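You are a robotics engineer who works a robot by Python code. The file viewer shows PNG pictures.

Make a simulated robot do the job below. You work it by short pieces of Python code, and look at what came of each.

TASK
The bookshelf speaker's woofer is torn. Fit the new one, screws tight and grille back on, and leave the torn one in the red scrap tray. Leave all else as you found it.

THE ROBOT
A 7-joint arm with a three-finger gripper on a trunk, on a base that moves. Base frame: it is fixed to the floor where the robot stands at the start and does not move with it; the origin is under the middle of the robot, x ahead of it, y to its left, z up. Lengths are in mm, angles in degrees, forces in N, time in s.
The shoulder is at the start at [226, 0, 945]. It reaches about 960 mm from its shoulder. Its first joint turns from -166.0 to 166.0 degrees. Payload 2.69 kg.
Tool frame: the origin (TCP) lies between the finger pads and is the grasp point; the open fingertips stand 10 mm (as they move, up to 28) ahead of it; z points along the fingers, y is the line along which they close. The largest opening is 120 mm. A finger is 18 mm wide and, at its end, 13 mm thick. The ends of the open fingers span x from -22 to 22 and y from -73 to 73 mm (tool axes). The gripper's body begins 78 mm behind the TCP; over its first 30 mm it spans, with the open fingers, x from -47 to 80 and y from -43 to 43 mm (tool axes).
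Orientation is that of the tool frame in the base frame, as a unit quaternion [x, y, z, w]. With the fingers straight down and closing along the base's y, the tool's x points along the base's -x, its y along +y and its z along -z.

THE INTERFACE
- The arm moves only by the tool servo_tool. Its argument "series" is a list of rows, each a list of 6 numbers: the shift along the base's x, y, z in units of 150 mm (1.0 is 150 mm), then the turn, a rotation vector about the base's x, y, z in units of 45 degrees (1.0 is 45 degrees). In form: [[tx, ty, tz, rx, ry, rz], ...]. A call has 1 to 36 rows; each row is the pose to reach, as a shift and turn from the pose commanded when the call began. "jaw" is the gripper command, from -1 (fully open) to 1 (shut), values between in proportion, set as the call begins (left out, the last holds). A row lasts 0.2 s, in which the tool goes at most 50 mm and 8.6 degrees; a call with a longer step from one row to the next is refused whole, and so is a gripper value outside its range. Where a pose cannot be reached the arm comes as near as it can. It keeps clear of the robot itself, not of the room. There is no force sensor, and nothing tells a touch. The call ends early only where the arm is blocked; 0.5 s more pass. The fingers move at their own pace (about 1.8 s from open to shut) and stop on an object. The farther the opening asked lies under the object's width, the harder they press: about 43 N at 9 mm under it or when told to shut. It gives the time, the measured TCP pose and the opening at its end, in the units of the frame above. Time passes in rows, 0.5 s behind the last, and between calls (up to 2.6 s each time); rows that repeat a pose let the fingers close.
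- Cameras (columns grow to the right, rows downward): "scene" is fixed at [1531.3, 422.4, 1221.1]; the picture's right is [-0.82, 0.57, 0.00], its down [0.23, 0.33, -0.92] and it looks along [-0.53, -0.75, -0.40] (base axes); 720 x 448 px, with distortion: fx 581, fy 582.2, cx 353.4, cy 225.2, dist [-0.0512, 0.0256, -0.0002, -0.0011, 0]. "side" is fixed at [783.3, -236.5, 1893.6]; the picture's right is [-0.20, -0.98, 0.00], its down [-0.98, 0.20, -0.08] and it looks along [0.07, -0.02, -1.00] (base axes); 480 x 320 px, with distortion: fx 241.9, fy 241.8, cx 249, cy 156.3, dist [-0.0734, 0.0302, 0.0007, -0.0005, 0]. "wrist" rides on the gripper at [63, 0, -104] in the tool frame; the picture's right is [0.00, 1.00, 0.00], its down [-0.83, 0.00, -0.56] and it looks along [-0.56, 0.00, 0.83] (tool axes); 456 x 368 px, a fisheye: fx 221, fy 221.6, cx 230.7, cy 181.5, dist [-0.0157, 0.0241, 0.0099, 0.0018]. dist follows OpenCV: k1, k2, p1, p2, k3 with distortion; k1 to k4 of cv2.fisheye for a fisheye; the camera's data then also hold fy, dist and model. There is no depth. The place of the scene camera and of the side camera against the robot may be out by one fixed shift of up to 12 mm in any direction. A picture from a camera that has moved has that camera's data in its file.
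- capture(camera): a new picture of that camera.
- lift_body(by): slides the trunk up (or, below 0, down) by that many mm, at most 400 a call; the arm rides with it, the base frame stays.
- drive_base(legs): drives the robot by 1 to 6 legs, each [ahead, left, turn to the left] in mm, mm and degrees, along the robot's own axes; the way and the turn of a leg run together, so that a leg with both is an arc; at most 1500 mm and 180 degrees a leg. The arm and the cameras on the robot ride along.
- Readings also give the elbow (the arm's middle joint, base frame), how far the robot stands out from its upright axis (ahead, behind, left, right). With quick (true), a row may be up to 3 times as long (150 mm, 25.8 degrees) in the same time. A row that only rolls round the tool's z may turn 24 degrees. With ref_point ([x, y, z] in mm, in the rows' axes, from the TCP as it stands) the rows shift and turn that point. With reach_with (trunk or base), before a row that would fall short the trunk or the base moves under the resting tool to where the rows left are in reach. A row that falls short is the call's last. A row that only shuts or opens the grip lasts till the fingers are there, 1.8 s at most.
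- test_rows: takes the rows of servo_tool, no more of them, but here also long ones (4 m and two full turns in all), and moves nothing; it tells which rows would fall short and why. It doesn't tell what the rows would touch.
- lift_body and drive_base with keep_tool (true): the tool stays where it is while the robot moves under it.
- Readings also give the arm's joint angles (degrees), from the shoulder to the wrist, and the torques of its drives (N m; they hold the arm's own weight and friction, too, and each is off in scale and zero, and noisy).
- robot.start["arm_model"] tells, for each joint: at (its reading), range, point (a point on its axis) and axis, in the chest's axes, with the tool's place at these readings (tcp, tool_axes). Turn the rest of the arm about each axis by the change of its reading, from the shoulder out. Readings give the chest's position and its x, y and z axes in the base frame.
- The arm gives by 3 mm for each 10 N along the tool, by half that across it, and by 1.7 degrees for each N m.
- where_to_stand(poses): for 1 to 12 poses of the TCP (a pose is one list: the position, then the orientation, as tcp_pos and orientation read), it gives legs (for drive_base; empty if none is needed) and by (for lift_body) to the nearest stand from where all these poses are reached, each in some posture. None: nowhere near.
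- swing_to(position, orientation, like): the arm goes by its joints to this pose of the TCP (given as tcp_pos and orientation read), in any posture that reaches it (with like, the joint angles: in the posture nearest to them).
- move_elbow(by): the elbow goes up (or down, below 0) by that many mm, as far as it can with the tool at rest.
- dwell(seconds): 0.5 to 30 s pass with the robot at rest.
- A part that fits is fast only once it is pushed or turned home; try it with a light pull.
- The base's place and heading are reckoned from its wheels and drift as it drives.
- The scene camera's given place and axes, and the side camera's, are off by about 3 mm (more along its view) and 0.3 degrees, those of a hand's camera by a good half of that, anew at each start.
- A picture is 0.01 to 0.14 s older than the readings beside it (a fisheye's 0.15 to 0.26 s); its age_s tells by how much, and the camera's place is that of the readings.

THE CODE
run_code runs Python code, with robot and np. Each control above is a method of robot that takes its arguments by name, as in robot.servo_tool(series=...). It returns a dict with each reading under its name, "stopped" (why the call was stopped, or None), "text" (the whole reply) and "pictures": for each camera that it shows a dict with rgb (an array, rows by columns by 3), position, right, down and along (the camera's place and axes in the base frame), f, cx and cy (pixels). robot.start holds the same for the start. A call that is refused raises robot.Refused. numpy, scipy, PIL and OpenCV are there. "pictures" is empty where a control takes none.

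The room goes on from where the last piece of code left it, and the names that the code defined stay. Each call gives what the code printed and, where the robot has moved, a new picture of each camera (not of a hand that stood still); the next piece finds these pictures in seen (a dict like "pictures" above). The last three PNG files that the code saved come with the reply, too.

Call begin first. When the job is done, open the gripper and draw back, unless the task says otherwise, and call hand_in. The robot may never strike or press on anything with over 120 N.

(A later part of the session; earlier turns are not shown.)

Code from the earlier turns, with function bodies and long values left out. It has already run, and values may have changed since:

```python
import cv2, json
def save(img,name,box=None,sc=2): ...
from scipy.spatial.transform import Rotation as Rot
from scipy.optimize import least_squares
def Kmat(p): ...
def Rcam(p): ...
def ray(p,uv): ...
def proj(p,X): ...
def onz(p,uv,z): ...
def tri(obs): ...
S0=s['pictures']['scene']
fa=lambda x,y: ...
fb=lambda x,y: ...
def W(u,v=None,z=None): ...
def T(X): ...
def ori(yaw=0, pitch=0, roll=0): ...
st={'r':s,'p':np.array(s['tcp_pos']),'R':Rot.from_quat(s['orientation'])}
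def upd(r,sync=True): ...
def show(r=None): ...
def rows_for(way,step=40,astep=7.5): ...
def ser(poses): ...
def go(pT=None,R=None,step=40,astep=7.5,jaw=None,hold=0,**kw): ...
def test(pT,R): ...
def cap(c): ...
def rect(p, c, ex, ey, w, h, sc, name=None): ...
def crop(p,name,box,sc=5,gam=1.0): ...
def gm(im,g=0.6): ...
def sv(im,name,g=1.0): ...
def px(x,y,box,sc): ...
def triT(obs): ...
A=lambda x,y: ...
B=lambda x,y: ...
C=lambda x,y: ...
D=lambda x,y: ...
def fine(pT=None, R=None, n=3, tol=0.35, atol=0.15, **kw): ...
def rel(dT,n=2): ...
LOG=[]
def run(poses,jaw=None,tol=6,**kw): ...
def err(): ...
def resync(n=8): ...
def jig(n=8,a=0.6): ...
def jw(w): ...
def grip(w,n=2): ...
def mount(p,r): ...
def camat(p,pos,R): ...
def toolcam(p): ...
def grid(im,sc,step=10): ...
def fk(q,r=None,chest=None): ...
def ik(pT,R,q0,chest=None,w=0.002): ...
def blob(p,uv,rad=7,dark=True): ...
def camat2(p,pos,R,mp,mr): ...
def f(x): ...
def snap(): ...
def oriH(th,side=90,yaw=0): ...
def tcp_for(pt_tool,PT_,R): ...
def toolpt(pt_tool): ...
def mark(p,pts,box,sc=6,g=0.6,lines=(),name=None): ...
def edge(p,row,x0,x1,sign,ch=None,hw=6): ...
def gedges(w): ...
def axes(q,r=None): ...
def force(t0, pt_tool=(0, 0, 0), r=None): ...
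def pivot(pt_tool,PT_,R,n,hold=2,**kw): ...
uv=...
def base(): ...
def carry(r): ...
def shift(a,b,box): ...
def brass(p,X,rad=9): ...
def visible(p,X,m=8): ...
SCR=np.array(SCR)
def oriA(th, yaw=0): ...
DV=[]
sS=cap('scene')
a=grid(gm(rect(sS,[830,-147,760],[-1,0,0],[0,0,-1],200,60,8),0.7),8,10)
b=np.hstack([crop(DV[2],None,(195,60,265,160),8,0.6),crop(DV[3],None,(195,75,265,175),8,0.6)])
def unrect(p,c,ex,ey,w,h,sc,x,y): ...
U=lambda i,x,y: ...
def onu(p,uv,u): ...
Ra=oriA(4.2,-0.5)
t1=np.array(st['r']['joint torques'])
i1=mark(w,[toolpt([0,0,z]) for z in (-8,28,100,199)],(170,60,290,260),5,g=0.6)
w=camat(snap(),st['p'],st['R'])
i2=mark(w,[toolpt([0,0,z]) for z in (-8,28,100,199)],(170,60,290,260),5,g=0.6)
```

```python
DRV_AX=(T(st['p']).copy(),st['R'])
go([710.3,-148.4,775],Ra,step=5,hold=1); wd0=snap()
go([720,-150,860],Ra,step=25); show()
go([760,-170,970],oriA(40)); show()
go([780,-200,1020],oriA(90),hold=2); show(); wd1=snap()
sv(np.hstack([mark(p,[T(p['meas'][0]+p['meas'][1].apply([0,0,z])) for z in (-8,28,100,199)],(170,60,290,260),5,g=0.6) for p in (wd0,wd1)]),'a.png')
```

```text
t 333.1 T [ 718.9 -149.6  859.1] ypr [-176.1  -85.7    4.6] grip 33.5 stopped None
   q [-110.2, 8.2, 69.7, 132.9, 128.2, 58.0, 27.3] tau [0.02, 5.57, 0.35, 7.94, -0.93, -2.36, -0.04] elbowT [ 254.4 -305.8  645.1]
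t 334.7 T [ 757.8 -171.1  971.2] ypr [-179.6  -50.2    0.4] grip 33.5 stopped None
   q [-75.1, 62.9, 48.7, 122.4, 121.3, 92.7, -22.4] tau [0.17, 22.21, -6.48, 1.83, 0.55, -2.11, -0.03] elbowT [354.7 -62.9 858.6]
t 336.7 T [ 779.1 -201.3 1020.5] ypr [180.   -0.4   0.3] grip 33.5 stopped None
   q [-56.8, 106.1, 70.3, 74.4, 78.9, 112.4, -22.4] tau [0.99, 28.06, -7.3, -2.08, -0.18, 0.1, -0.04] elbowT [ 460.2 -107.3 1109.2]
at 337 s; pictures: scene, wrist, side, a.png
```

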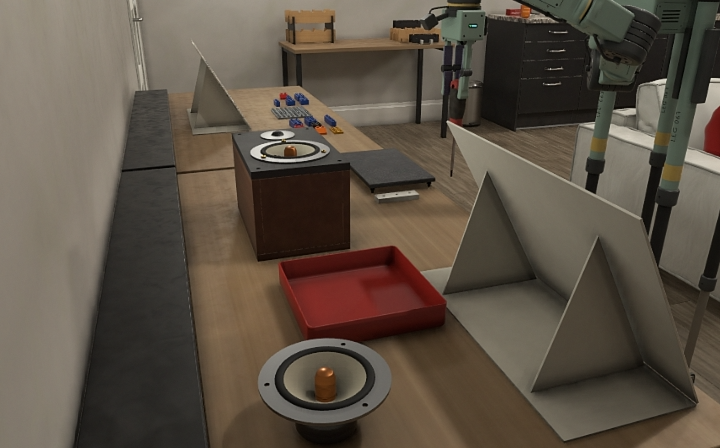

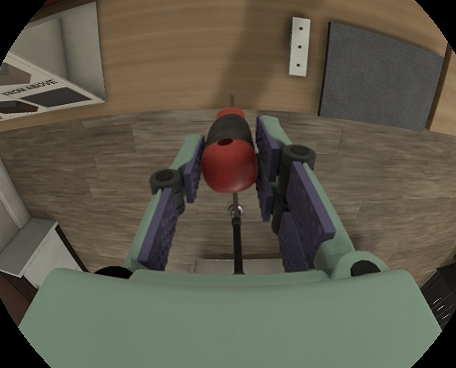

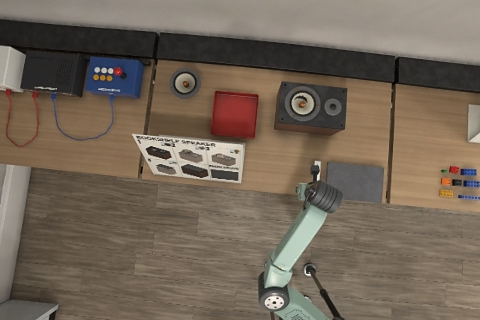

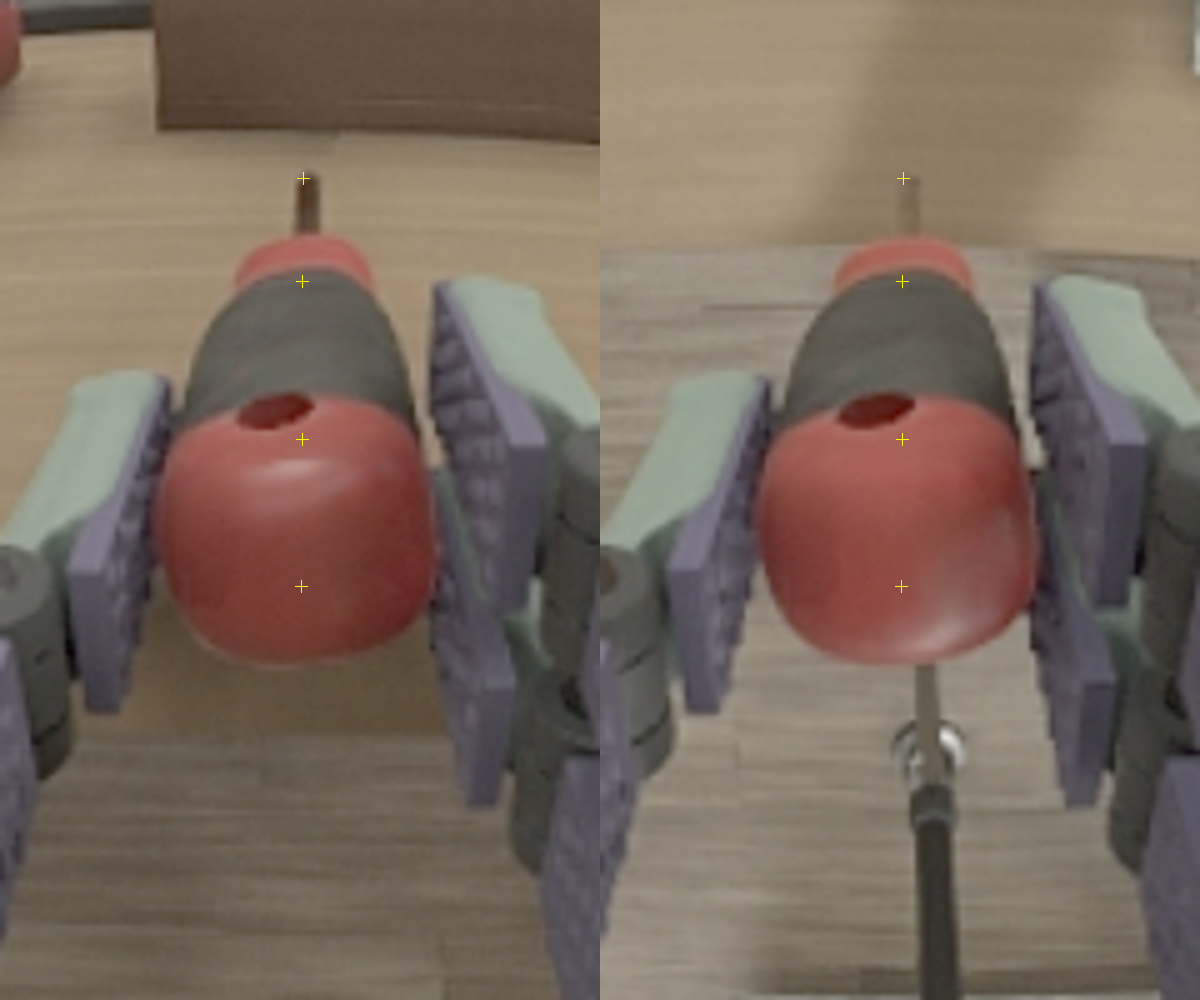

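```python
carry(robot.lift_body(by=34))
go([540,-280,1060],ori(180,0)); r=robot.move_elbow(by=200); st['r']=r; show()
carry(robot.drive_base(legs=[[380,55,0]]))
for X in SCR:
    for dz in (197,235):
        print(X,dz,test(X+[0,0,dz],ori(180,0)))
```

```text
t 337.8 T [ 781.  -200.5 1054.1] ypr [-179.9    0.3   -0.2] grip 33.5 stopped None
   q [-56.5, 106.4, 71.0, 73.8, 78.5, 112.4, -22.1] tau [0.67, 28.84, -7.73, -2.12, -0.08, 0.18, -0.05] elbowT [ 462.7 -108.7 1147.8]
base [  20.3 -378.6] -16.9 chest z 1033.6 [-612.0, 1.0]
t 340.1 T [ 539.5 -280.4 1059.5] ypr [180.   -0.1  -0. ] grip 33.5 stopped None
   q [-87.3, 110.0, 54.3, 123.5, 52.4, 105.5, -47.7] tau [0.56, 16.02, -6.3, -5.9, -0.03, 0.05, -0.04] elbowT [ 288.6  -46.1 1176.3]
t 342.8 T [ 918.4 -223.2 1059.1] ypr [179.9  -0.1  -0. ] grip 33.5 stopped None
   q [-87.4, 110.0, 54.2, 123.6, 52.4, 105.5, -47.7] tau [0.96, 16.14, -5.57, -6.06, -0.22, 0.2, -0.04] elbowT [ 667.2   12.6 1175.2]
base [ 397.  -318.5] -17.3 chest z 1034.5 [-612.0, 2.0]
[1128.2 -253.9  915.2] 197 every row is in reach
[1128.2 -253.9  915.2] 235 every row is in reach
[1185.1 -157.3  916.5] 197 every row is in reach
[1185.1 -157.3  916.5] 235 every row is in reach
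[1072.8 -155.8  915.6] 197 every row is in reach
[1072.8 -155.8  915.6] 235 every row is in reach
at 343 s; pictures: scene, wrist, side
```

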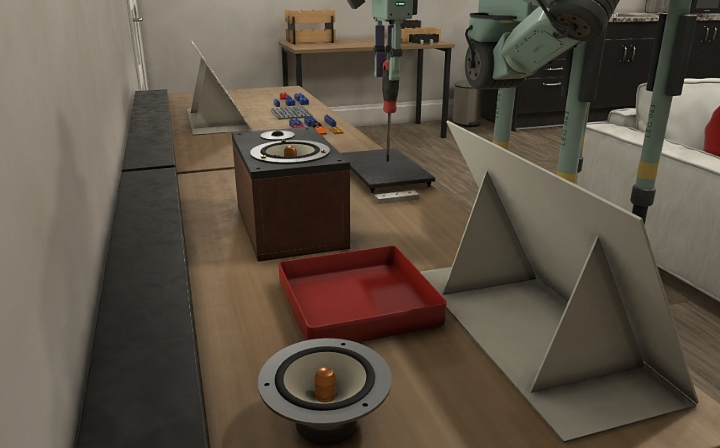

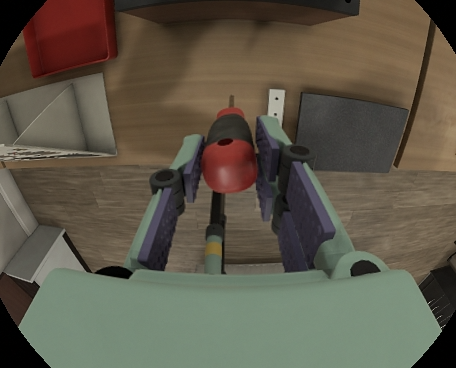

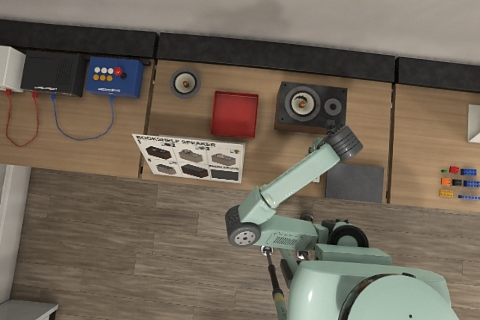

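```python
def roll_to(yaw_from,yaw_to,step=20,hold=2,**kw):
    n=max(1,int(np.ceil(abs(yaw_to-yaw_from)/step))); p=st['p'].copy()
    poses=[(p,ori(yaw_from+(yaw_to-yaw_from)*i/n,0)) for i in range(1,n+1)]
    return run(poses+[poses[-1]]*hold,**kw)
go([1000,-150,1130],ori(180,0)); go([1030,-45,1130],ori(180,0)); go([1030,-45,1040],ori(180,0),hold=2); jig(6); show()
TC=[]; y0=180
for y in (270,225,180,135,90,45,0):
    roll_to(y0,y); y0=y; TC.append((y,cap('scene'),snap())); print(y,err(),st['r']['joint angles'])
uv=proj(S0,W(1030+5,-45+5,841+5)); print(uv)
bx=(int(uv[0])-14,int(uv[1])-85,int(uv[0])+14,int(uv[1])+15)
sv(np.hstack([crop(t[1],None,bx,8,0.7) for t in TC]),'a.png')
```

```text
NOTE ["out of reach, approached as far as the arm can: row 2 (row 2: the arm would meet the robot's body; short by 31.0 mm and 0.0 degrees)"]
t 345.3 T [1010.3 -111.3 1131.1] ypr [179.7  -0.1  -0. ] grip 33.5 stopped None
   q [-80.7, 114.0, 60.6, 92.7, 61.8, 115.3, -24.4] tau [-0.31, 22.05, -7.5, -3.82, 0.0, -0.08, -0.11] elbowT [ 708.4   -7.  1198.1]
Traceback (most recent call last):
  File "code52", line 6, in <module>
    go([1000,-150,1130],ori(180,0)); go([1030,-45,1130],ori(180,0)); go([1030,-45,1040],ori(180,0),hold=2); jig(6); show()
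                                     ~~^^^^^^^^^^^^^^^^^^^^^^^^^^^^
  File "code3", line 49, in go
    return run(poses,jaw,**kw)
  File "code13", line 19, in run
    show(r); raise RuntimeError('OFF by %s mm %s deg'%(T(ev),T(er)))
             ^^^^^^^^^^^^^^^^^^^^^^^^^^^^^^^^^^^^^^^^^^^^^^^^^^^^^^^
RuntimeError: OFF by [-19.7 -66.3   1.1] mm [ 0.  -0.1 -0.3] deg
at 345 s; pictures: scene, wrist, side
```

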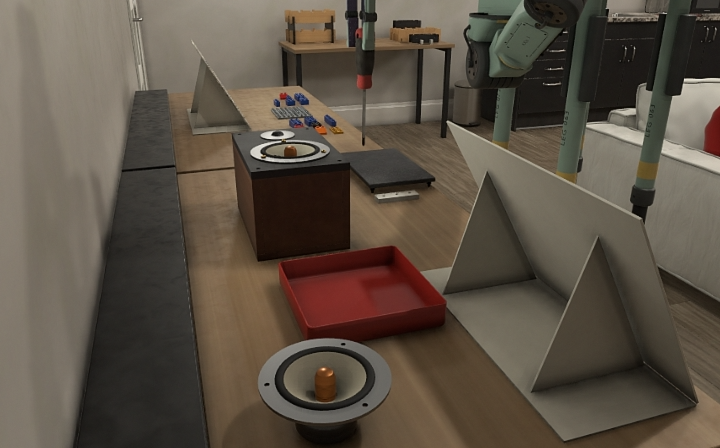

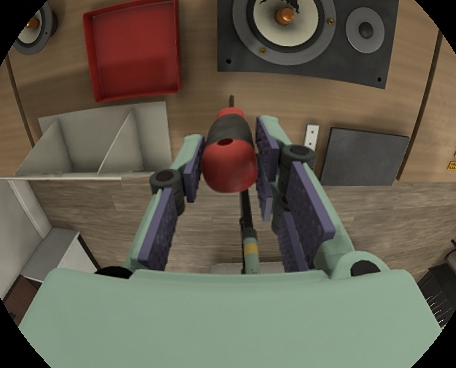

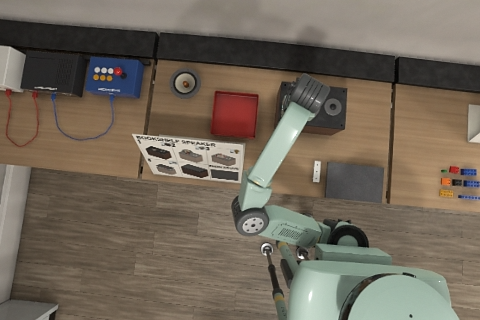

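```python
upd(st['r']); LOG.clear()
go([1000,-115,1030],ori(180,0),hold=2); jig(6); go([1000,-115,1030],ori(180,0),hold=2); show()
TC=[]; y0=180
for y in (270,225,180,135,90,45,0):
    roll_to(y0,y); y0=y; TC.append((y,cap('scene'),snap())); print(y,err(),st['r']['joint angles'])
uv=proj(S0,W(1000+5,-115+5,831+5)); print(uv)
bx=(int(uv[0])-14,int(uv[1])-85,int(uv[0])+14,int(uv[1])+15)
sv(np.hstack([crop(t[1],None,bx,8,0.7) for t in TC]),'a.png')
```

```text
resync [-0.8  0.8 -0.4] [-0.2  0.1  0.3]
t 350.2 T [1000.  -115.  1029.5] ypr [179.7  -0.1  -0.4] grip 33.5 stopped None
   q [-86.5, 108.8, 68.0, 107.2, 65.2, 104.1, -27.1] tau [0.2, 20.87, -8.19, -4.52, -0.12, 0.07, -0.06] elbowT [ 679.6   18.  1163.9]
270 (array([ 0.5, -1.2,  1.4]), array([ 0.1,  0.3, -0.1])) [-87.7, 112.4, 70.4, 106.7, 62.4, 101.1, -115.5]
225 (array([-0.1,  0.5, -0.5]), array([0.1, 0.1, 0. ])) [-85.9, 107.9, 67.5, 106.9, 65.6, 105.2, -72.6]
180 (array([-0.8, -0.2,  0.1]), array([ 0.2,  0. , -0.1])) [-86.2, 108.2, 67.5, 107.2, 65.5, 104.9, -27.6]
135 (array([0.1, 0.5, 1.6]), array([ 0.3, -0.2, -0.2])) [-86.2, 108.1, 67.4, 107.1, 65.6, 104.9, 17.4]
90 (array([-0.3,  0.4,  1.6]), array([ 0.1, -0.3,  0.1])) [-86.0, 107.4, 66.9, 107.2, 65.9, 105.4, 62.0]
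45 (array([-0.7, -1. , -0.1]), array([-0. , -0.2, -0. ])) [-86.1, 107.8, 67.3, 107.1, 65.5, 104.9, 107.2]
0 (array([ 0.7, -1.1,  0.7]), array([-0.4,  0.1, -0. ])) [-85.9, 107.6, 67.2, 106.8, 65.5, 105.3, 152.3]
[364.6 197.4]
at 359 s; pictures: scene, wrist, side, a.png
```

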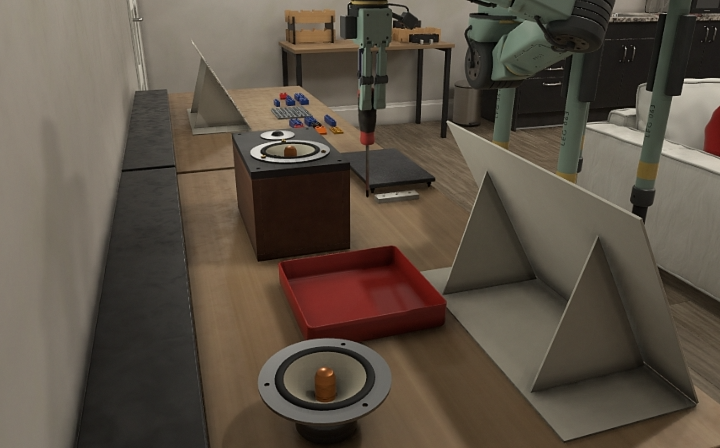

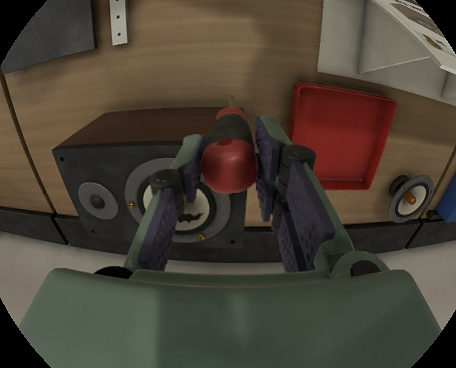

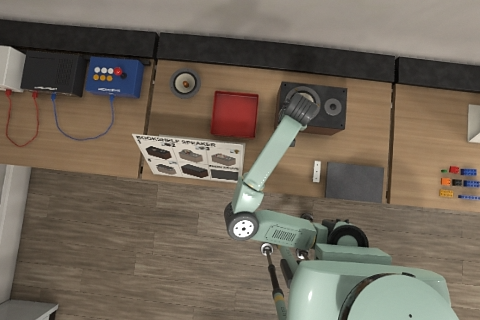

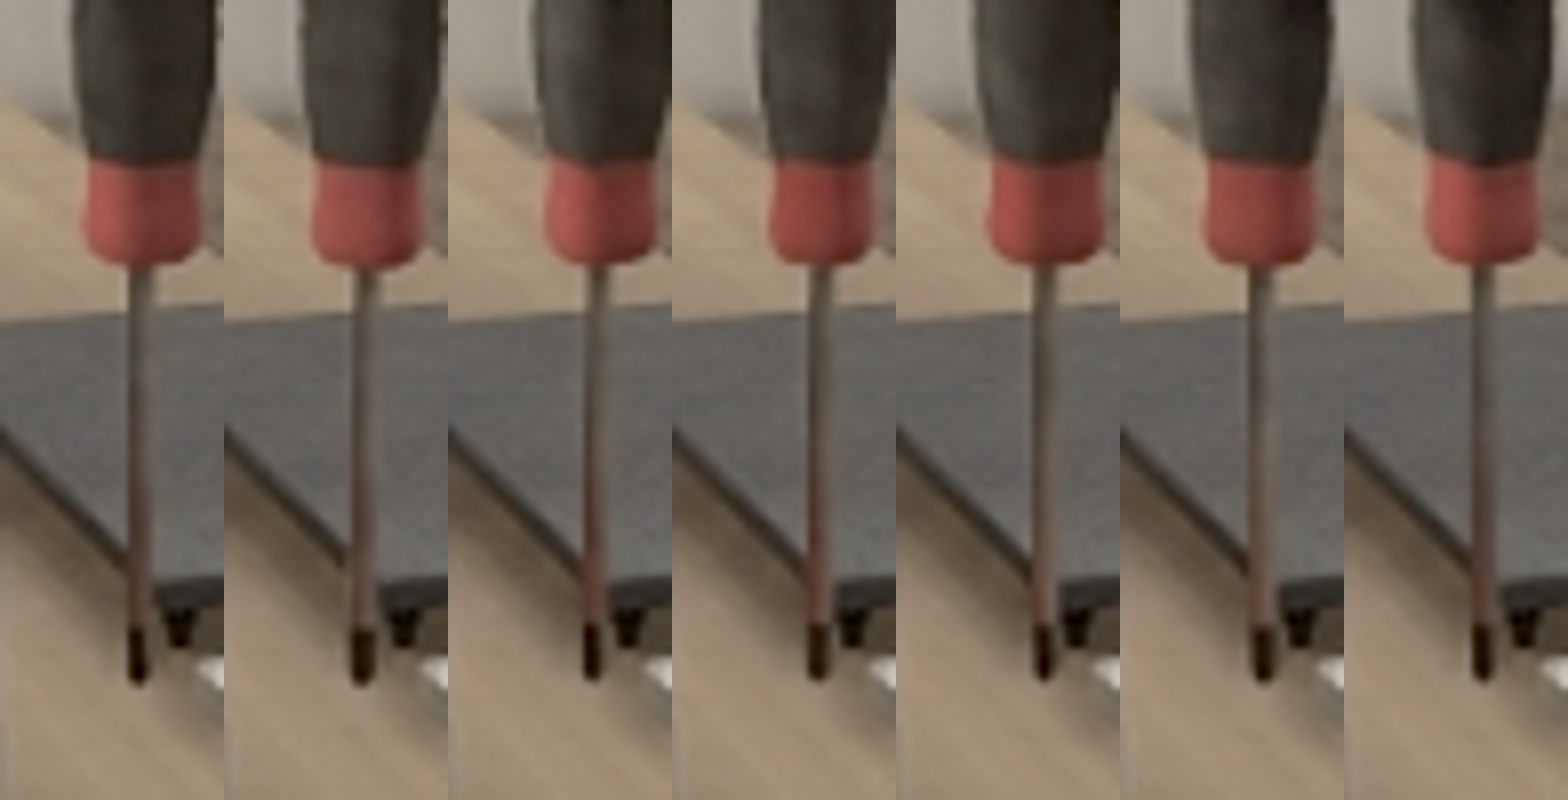

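```python
def tipx(p,x0,rows):
    g=p['rgb'][rows[0]:rows[1]].astype(float).mean(2).mean(0); xs=np.arange(x0-3,x0+4); s_=g[xs]; bg=min(s_[0],s_[-1]); w=np.clip(bg-s_,0,None); return (w*xs).sum()/w.sum()
xs=np.array([tipx(t[1],367,(193,196)) for t in TC]); print(xs.round(2))
def f(x):
    return np.array([proj(S0,t[2]['cmd'][0]+t[2]['cmd'][1].apply([x[0],x[1],197])+W(x[2],5,5))[0] for t in TC])-xs
o=least_squares(f,[0,0,0]); print(o.x.round(2).tolist(),o.fun.round(2).tolist())
TIPD=np.array([o.x[0],o.x[1],199.])
def tipto(PT_,yaw,**kw):
    R=ori(yaw,0); return go(np.array(PT_,float)-T(R.apply(TIPD)),R,**kw)
st['yaw']=0
def rolltip(PT_,yaw,step=20,hold=2,**kw):
    y0=st['yaw']; a=toolpt(TIPD); b=np.array(PT_,float); n=max(1,int(np.ceil(abs(yaw-y0)/step)),int(np.ceil(np.linalg.norm(b-a)/30))); poses=[]
    for i in range(1,n+1):
        R=ori(y0+(yaw-y0)*i/n,0); poses.append((W(a+(b-a)*i/n)-R.apply(TIPD),R))
    st['yaw']=yaw
    return run(poses+[poses[-1]]*hold,**kw)
tipto([1000,-160,935],0); rolltip([1000,-160,935],45,step=8); show()
tipto([1072,-156,932],45,hold=2); show()
def views(name='a.png',c=None,sc=12):
    w=snap(); s_=cap('scene'); c=toolpt(TIPD) if c is None else c
    uv=proj(S0,W(c+SH)); bx=(int(uv[0])-30,int(uv[1])-30,int(uv[0])+30,int(uv[1])+30)
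    im=np.hstack([crop(w,None,(201,60,261,120),sc,0.7),crop(s_,None,bx,sc,0.7)])
    if name: sv(im,name)
    return w,s_,im
SH=np.array([3,5,5.])
views();
```

```text
[366.8 366.9 367.7 367.9 368.1 367.6 366.9]
[-0.93, 0.96, -0.36] [-0.16, 0.15, -0.09, 0.13, -0.14, 0.0, 0.11]
t 361.6 T [ 999.6 -161.5 1133.6] ypr [44.9 -0.2 -0.2] grip 33.5 stopped None
   q [-78.8, 114.5, 57.9, 97.8, 58.2, 114.8, 101.8] tau [0.07, 19.21, -6.51, -4.33, 0.03, 0.01, 0.0] elbowT [ 716.7  -12.8 1199.8]
t 362.6 T [1073.1 -156.5 1129.4] ypr [44.9 -0.1 -0.2] grip 33.5 stopped None
   q [-68.4, 115.2, 65.0, 85.2, 64.4, 114.4, 107.1] tau [0.3, 22.5, -7.44, -3.48, -0.1, -0.04, -0.06] elbowT [ 772.3  -34.3 1199.3]
at 363 s; pictures: scene, wrist, side, a.png
```

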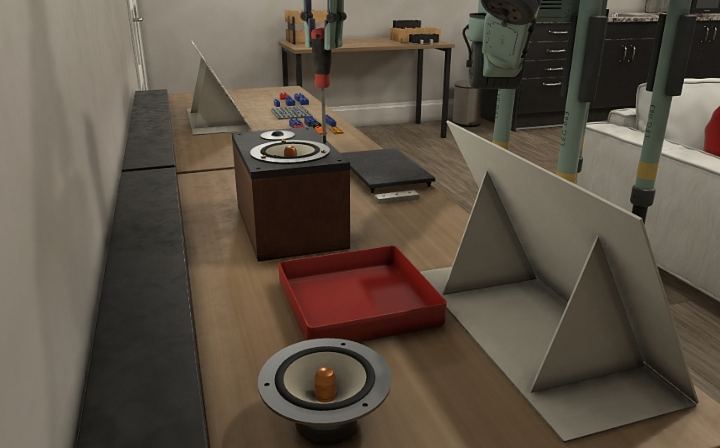

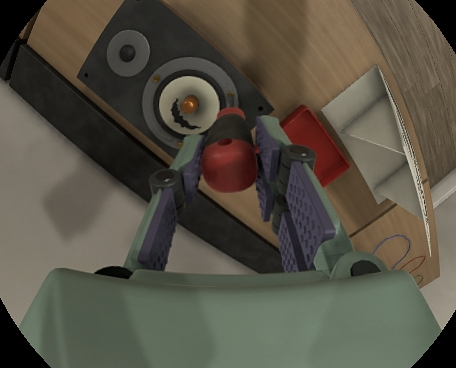

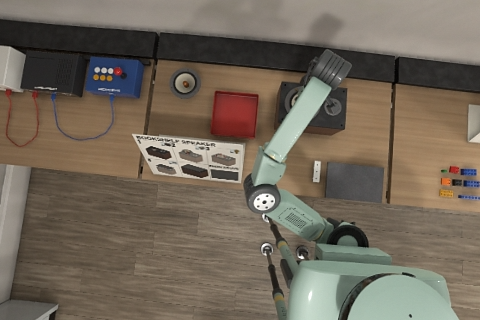

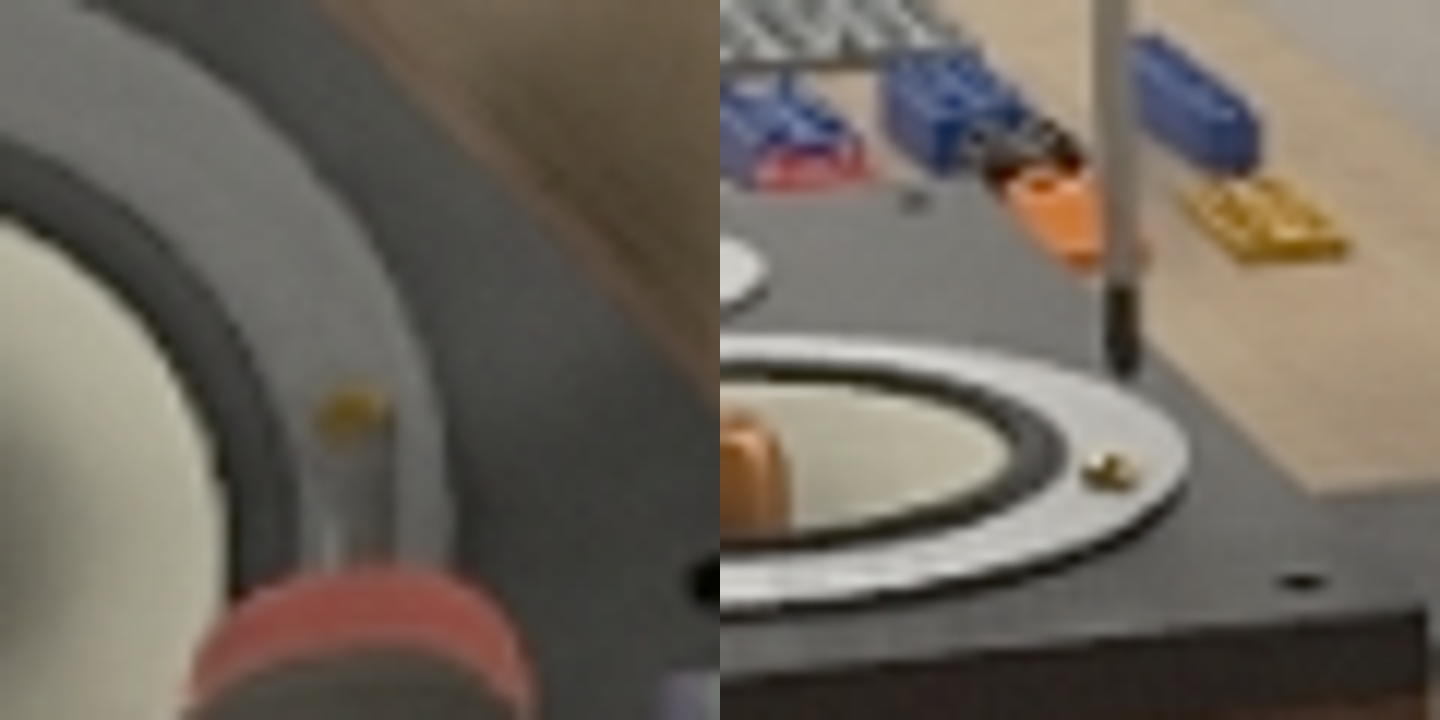

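```python
def csnap():
    p=snap(); return camat(p,st['p'],st['R'])
def clear(p,X):
    u,v=proj(p,W(X))
    if not(12<u<444 and 10<v<258): return False
    # mask of fingers and handle
    poly=np.array([(222,88),(241,88),(250,104),(258,108),(288,110),(322,145),(330,185),(400,262),(105,262),(140,170),(180,128),(205,122),(213,104)],np.float32)
    return cv2.pointPolygonTest(poly,(float(u),float(v)),True)<-3
SV=[]
for y in (0,45,90,135,180,225,270,295):
    rolltip([1129,-190,930],y,step=15); SV.append(csnap()); print(y,err(),st['r']['joint angles'])
G0=SCR+[1.8,-1.3,0]
obs=[(i,k,brass(p,G0[k],6)) for i,p in enumerate(SV) for k in range(3) if clear(p,G0[k])]
obs=[o for o in obs if o[2] is not None]
def f(x):
    P=x[:9].reshape(3,3); E=Rot.from_rotvec(np.radians([x[9],x[10],0]))
    return np.r_[np.concatenate([proj(camat(SV[i],SV[i]['cmd'][0],SV[i]['cmd'][1]*E),W(P[k]))-uv for i,k,uv in obs]),(P[:,2]-915.7)*0.5]
o=least_squares(f,np.r_[G0.ravel(),0,0]); print(len(obs),o.x[:9].reshape(3,3),o.x[9:].round(2).tolist())
for (i,k,uv),e in zip(obs,o.fun.reshape(-1)[:-3].reshape(-1,2)): print(i,k,uv,e)
```

```text
Traceback (most recent call last):
  File "code55", line 12, in <module>
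    rolltip([1129,-190,930],y,step=15); SV.append(csnap()); print(y,err(),st['r']['joint angles'])
    ~~~~~~~^^^^^^^^^^^^^^^^^^^^^^^^^^^
  File "code54", line 17, in rolltip
    return run(poses+[poses[-1]]*hold,**kw)
  File "code13", line 10, in run
    r=robot.servo_tool(**a); st['r']=r
Refused: row 1 steps farther than a row can; nothing moved
at 363 s; pictures: scene, wrist, side
```

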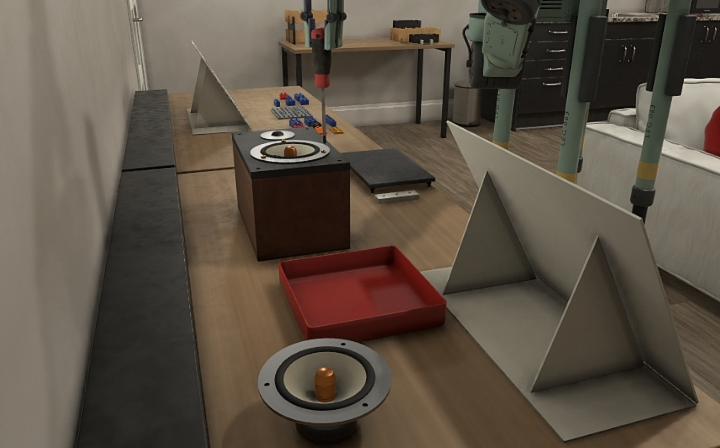

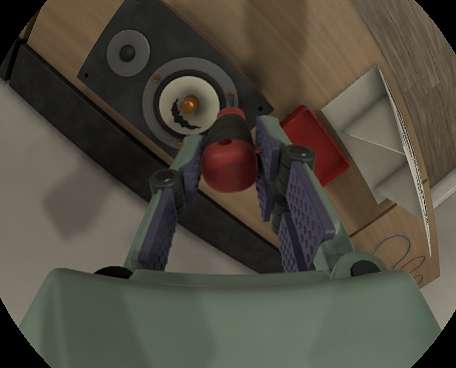

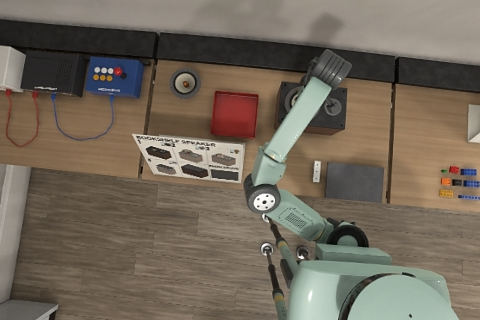

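```python
import time
T0=time.time()
st['yaw']=45
def rolltip(PT_,yaw,step=8.3,hold=2,**kw):
    y0=st['yaw']; a=toolpt(TIPD); b=np.array(PT_,float); n=max(1,int(np.ceil(abs(yaw-y0)/step)),int(np.ceil(np.linalg.norm(b-a)/30))); poses=[]
    for i in range(1,n+1):
        R=ori(y0+(yaw-y0)*i/n,0); poses.append((W(a+(b-a)*i/n)-R.apply(TIPD),R))
    r=run(poses+[poses[-1]]*hold,**kw); st['yaw']=yaw
    return r
SV=[]
for y in (0,45,90,135,180,225,270,295):
    rolltip([1129,-190,930],y); SV.append(csnap()); print(y,err(),st['r']['joint angles'])
G0=SCR+[1.8,-1.3,0]
obs=[(i,k,brass(p,G0[k],6)) for i,p in enumerate(SV) for k in range(3) if clear(p,G0[k])]
obs=[o for o in obs if o[2] is not None]
def f(x):
    P=x[:9].reshape(3,3); E=Rot.from_rotvec(np.radians([x[9],x[10],0]))
    return np.r_[np.concatenate([proj(camat(SV[i],SV[i]['cmd'][0],SV[i]['cmd'][1]*E),W(P[k]))-uv for i,k,uv in obs]),(P[:,2]-915.7)*0.5]
o=least_squares(f,np.r_[G0.ravel(),0,0]); print(len(obs),o.x[:9].reshape(3,3),o.x[9:].round(2).tolist())
for (i,k,uv),e in zip(obs,o.fun.reshape(-1)[:-3].reshape(-1,2)): print(i,k,uv,e)
print(time.time()-T0)
```

```text
0 (array([-0.4,  0.1, -2.1]), array([-0.2,  0.1,  0.1])) [-56.5, 114.8, 68.6, 75.1, 69.0, 115.3, 151.8]
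45 (array([ 0.2, -0.5,  0.2]), array([-0.3,  0.1, -0.2])) [-57.5, 118.4, 73.0, 74.6, 64.8, 112.0, 108.9]
90 (array([ 1.5, -1.3, -1.7]), array([ 0.1, -0.2,  0.1])) [-58.3, 121.2, 76.3, 74.5, 62.0, 109.4, 65.0]
135 (array([ 1.1, -1.1, -0.7]), array([ 0.2,  0.2, -0.2])) [-58.4, 121.9, 77.3, 74.4, 61.1, 108.9, 20.8]
180 (array([ 0.5, -1.4, -0.4]), array([-0. ,  0.1,  0.1])) [-58.2, 121.7, 77.0, 74.0, 61.4, 109.4, -24.3]
225 (array([ 0.5, -0.9,  0.6]), array([-0.1,  0.1, -0.1])) [-58.4, 121.2, 76.3, 74.3, 61.9, 109.7, -69.5]
270 (array([ 1.1, -0.5,  0.2]), array([-0. ,  0.2, -0.1])) [-59.2, 123.4, 78.8, 74.7, 59.2, 107.7, -113.4]
295 (array([1.6, 0.4, 1.2]), array([-0.1,  0.1, -0. ])) [-59.1, 123.5, 78.8, 74.5, 59.1, 107.7, -138.5]
16 [[1128.9 -253.1  915.8]
 [1185.1 -156.5  914.9]
 [1073.4 -155.6  916.4]] [0.02, 0.02]
0 0 [187.5  95.3] [ 0.  -0.4]
0 2 [256.2  57.2] [-0.1 -0.7]
1 0 [199.2  64.9] [-0.3 -0.7]
1 2 [275.2  85.6] [ 0.1 -0.3]
2 0 [232.   50.1] [-0.9  0.6]
2 1 [194.3 115.4] [-0.8  0.7]
3 0 [263.2  64. ] [-0.1  0.4]
3 1 [186.3  83.7] [0.5 0.5]
4 0 [274.   95.2] [ 0.3 -0. ]
4 1 [206.3  55.8] [0.4 0.2]
5 1 [242.5  50.8] [ 0.2 -0.1]
5 2 [187.4 105. ] [ 0.3 -0.3]
6 1 [270.9  72.4] [-0.2 -0. ]
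6 2 [191.2  71.7] [ 0.1 -0.1]
7 1 [275.7  90.4] [0.  0.2]
7 2 [204.5  57.1] [ 0.5 -0. ]
16.149327754974365
at 376 s; pictures: scene, wrist, side
```

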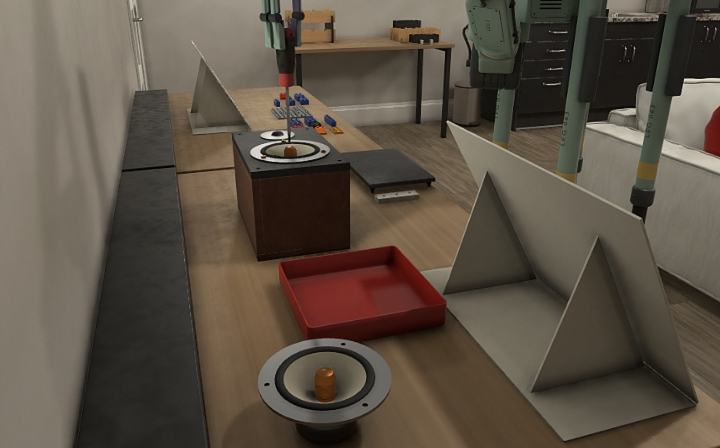

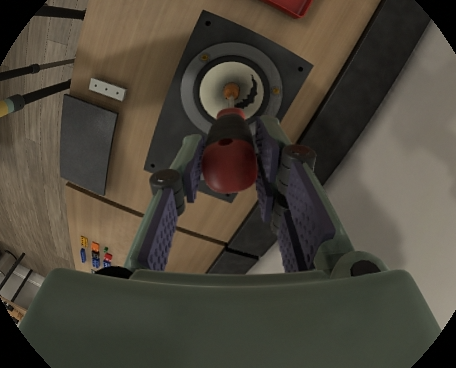

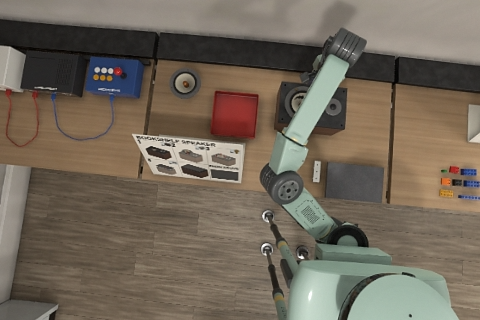

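```python
SCW=o.x[:9].reshape(3,3).copy()
k=0; P=SCW[k]
rolltip([P[0],P[1],930],180); rolltip([P[0],P[1],922],90); w,s_,i1=views(None); print(err(),st['r']['joint angles'])
rolltip([P[0],P[1],922],0); w,s_,i2=views(None); print(err(),st['r']['joint angles'])
sv(np.vstack([i1,i2]),'a.png')
```

```text
(array([ 0.4,  0.6, -1. ]), array([-0.2, -0. , -0.1])) [-50.8, 112.8, 66.4, 78.8, 69.9, 115.7, 52.7]
(array([ 1. , -0.3,  0.1]), array([-0.3,  0.2, -0. ])) [-51.4, 113.4, 67.0, 79.0, 68.9, 115.2, 142.8]
at 385 s; pictures: scene, wrist, side, a.png
```

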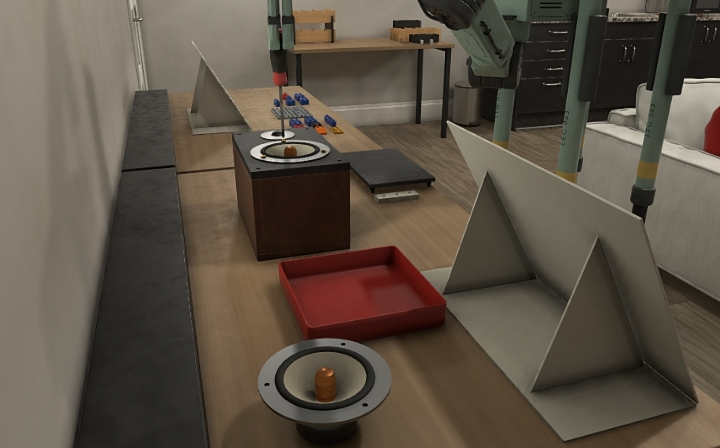

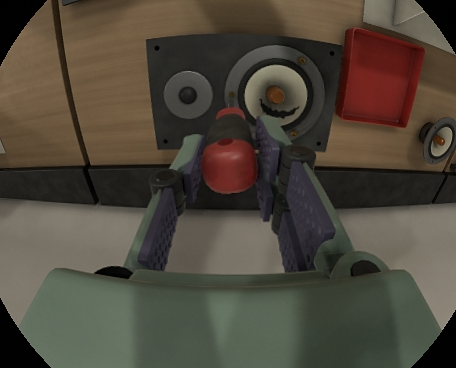

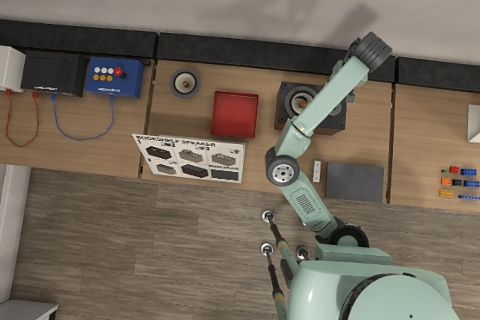

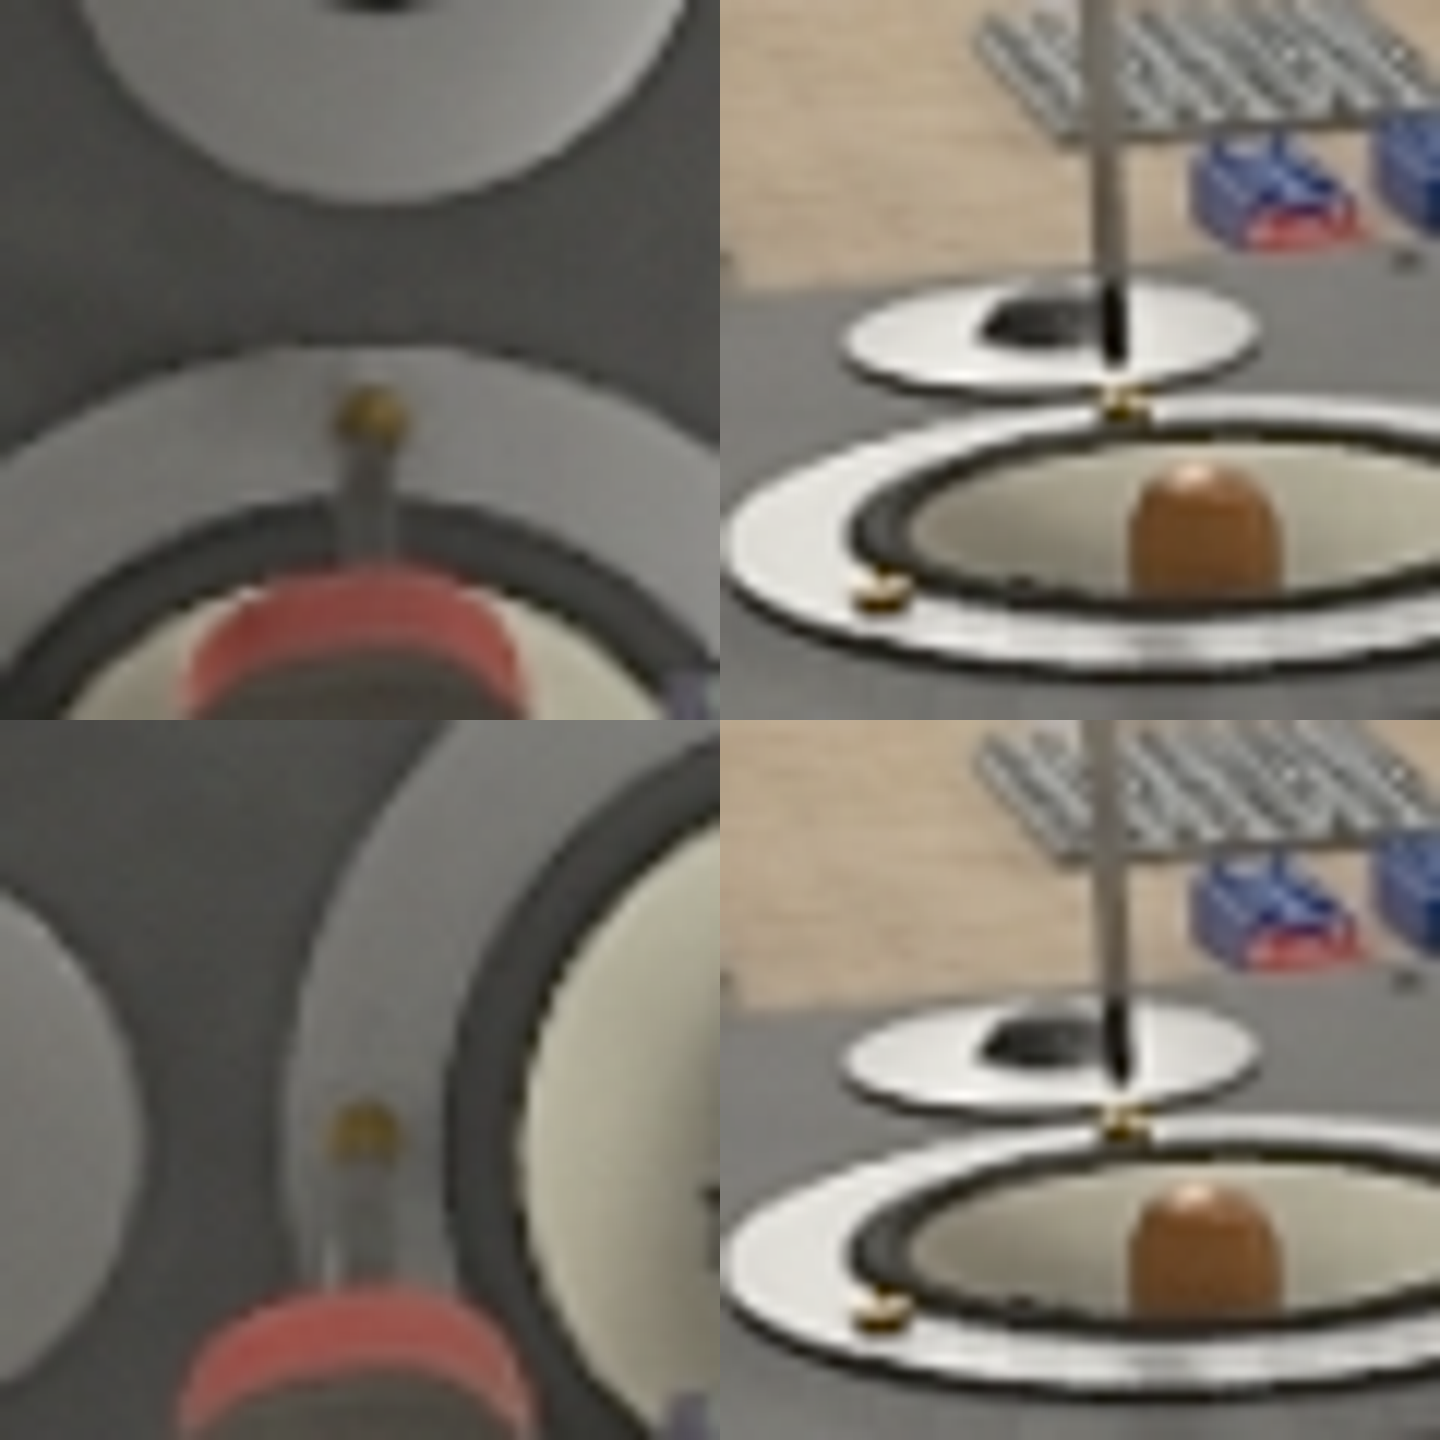

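```python
r=robot.move_elbow(by=40); st['r']=r; print(r['joint angles'])
def tau(): return np.array(st['r']['joint torques'])
ts=[]
for z in (922.8,922,921,920):
    tipto([P[0],P[1],z],0,hold=2); ts.append(tau())
t1=np.mean(ts[1:],0)
for z in np.arange(919,908,-1.):
    tipto([P[0],P[1],z],0,hold=3); F=force(t1,TIPD); print(z,err(),F)
    if F[2]<-5: break
views();
```

```text
[-53.8, 120.1, 74.3, 78.9, 61.5, 109.0, 146.0]
919.0 (array([ 0.3, -0.6,  1.3]), array([-0.3,  0.2,  0.1])) [-0.1 -0.   0.9]
918.0 (array([1.7, 0.5, 0.1]), array([-0.3,  0.2,  0.1])) [-0.2  0.1 -0. ]
917.0 (array([1.7, 0.3, 0.3]), array([-0.3,  0.2,  0.1])) [-0.1  0.   1.1]
916.0 (array([ 1.2, -0.5,  0.6]), array([-0.1,  0.2,  0.1])) [-0.3 -0.2 -0.5]
915.0 (array([ 0.9, -0.4,  1.3]), array([-0.2,  0.1,  0.1])) [-0.3 -0.2 -3.6]
914.0 (array([ 0.6, -0.4,  2.3]), array([-0.2, -0. , -0.1])) [-0.4 -0.3 -4.9]
913.0 (array([-0.1, -0.1,  2.1]), array([-0.2, -0. , -0.1])) [-0.6 -0.3 -5.9]
at 395 s; pictures: scene, wrist, side, a.png
```

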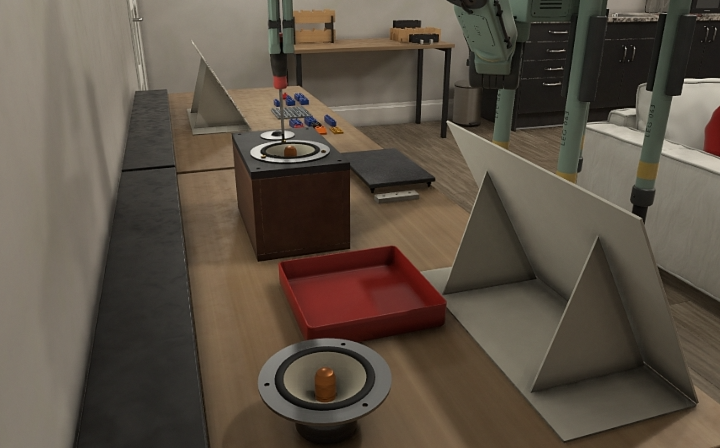

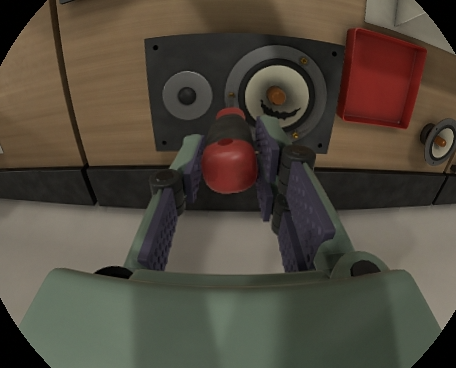

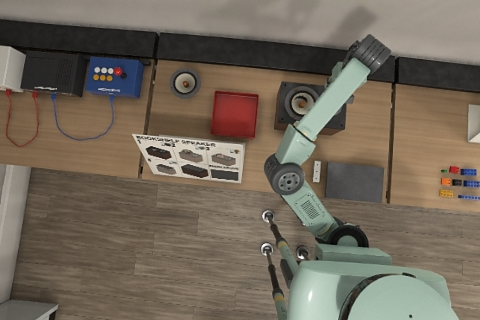

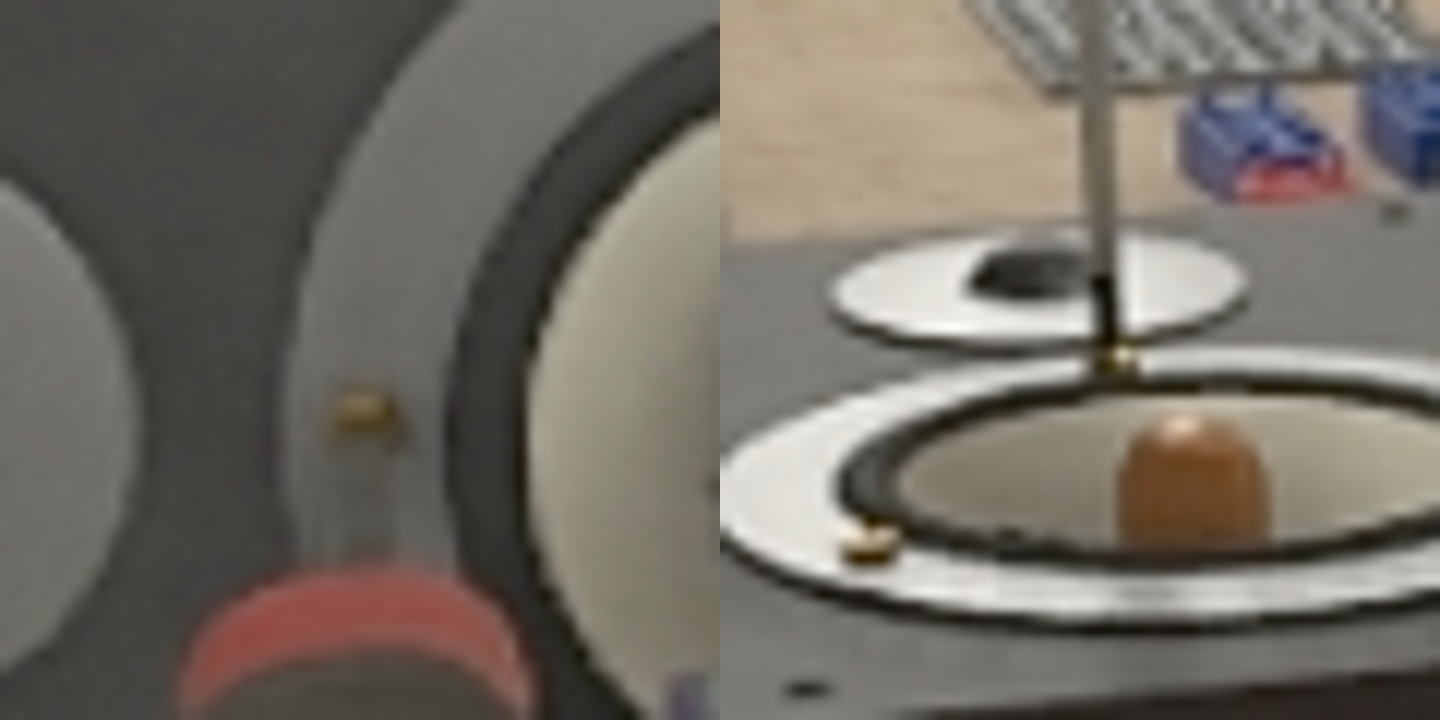

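```python
tipto([P[0],P[1],912],0,hold=2)
for y in range(8,129,8):
    rolltip([P[0],P[1],912],y,hold=2); print(y,err(),force(t1,TIPD),tau()[6],st['r']['joint angles'][5:])
views();
```

```text
8 (array([ 0.1, -0.2,  3.1]), array([-0.1, -0. , -0.3])) [ 0.4 -0.2 -7.7] -0.08 [107.0, 138.4]
16 (array([ 0.5, -0.3,  3.3]), array([-0.1, -0. , -0.1])) [ 0.   0.1 -8.3] -0.05 [108.3, 129.5]
24 (array([-0.3, -1.6,  4.1]), array([-0.1, -0.1, -0.1])) [  0.5  -0.5 -10.7] -0.1 [107.5, 121.9]
32 (array([-1. , -1.4,  4.1]), array([ 0. , -0.4, -0.5])) [ -0.4  -0.  -10.6] -0.04 [106.6, 114.6]
40 (array([-0.7, -1. ,  4.1]), array([-0.2, -0.4, -0.2])) [-0.4 -0.  -7.3] -0.06 [108.1, 105.6]
48 (array([-0.6, -1.4,  4.1]), array([ 0. , -0.2, -0.3])) [ 0.4 -0.4 -8. ] -0.06 [107.4, 98.1]
56 (array([ 1. , -0.6,  4.6]), array([-0. , -0.2, -0. ])) [ 0.  -0.8 -7.7] -0.05 [106.8, 90.4]
64 (array([ 1. , -0.9,  4.6]), array([ 0.2, -0.1,  0. ])) [ 0.6 -0.5 -8.4] -0.07 [108.1, 81.7]
72 (array([ 0.4, -0.6,  4.6]), array([ 0.1, -0.2, -0.1])) [-0.5 -0.2 -7.5] -0.04 [107.2, 74.2]
80 (array([ 0.7, -0.6,  4.6]), array([ 0.2, -0.3, -0.4])) [ 0.4 -0.3 -7.8] -0.07 [106.6, 67.0]
88 (array([ 1.3, -1.1,  2.5]), array([ 0. , -0.2, -0.2])) [ 0.4 -0.  -7.6] -0.09 [108.3, 57.9]
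96 (array([ 1.3, -1.2,  2.5]), array([ 0.2,  0.1, -0.3])) [ 0.3 -0.3 -7.9] 0.01 [107.6, 50.5]
104 (array([-1. ,  0.6,  3.4]), array([ 0.1, -0.2, -0.1])) [ 0.   0.  -7.8] -0.11 [106.6, 42.5]
112 (array([-0.1, -1.4,  2.4]), array([ 0.4, -0.2, -0.4])) [ 0.6 -0.7 -8.4] -0.06 [108.2, 34.0]
120 (array([-0.2, -0.8,  3.3]), array([ 0.2, -0.2, -0.2])) [ 0.1 -0.3 -7.5] -0.1 [107.3, 26.4]
128 (array([0.8, 0.3, 3. ]), array([ 0.2, -0.1,  0. ])) [-0.2 -0.8 -8.4] -0.02 [106.5, 18.7]
at 408 s; pictures: scene, wrist, side, a.png
```

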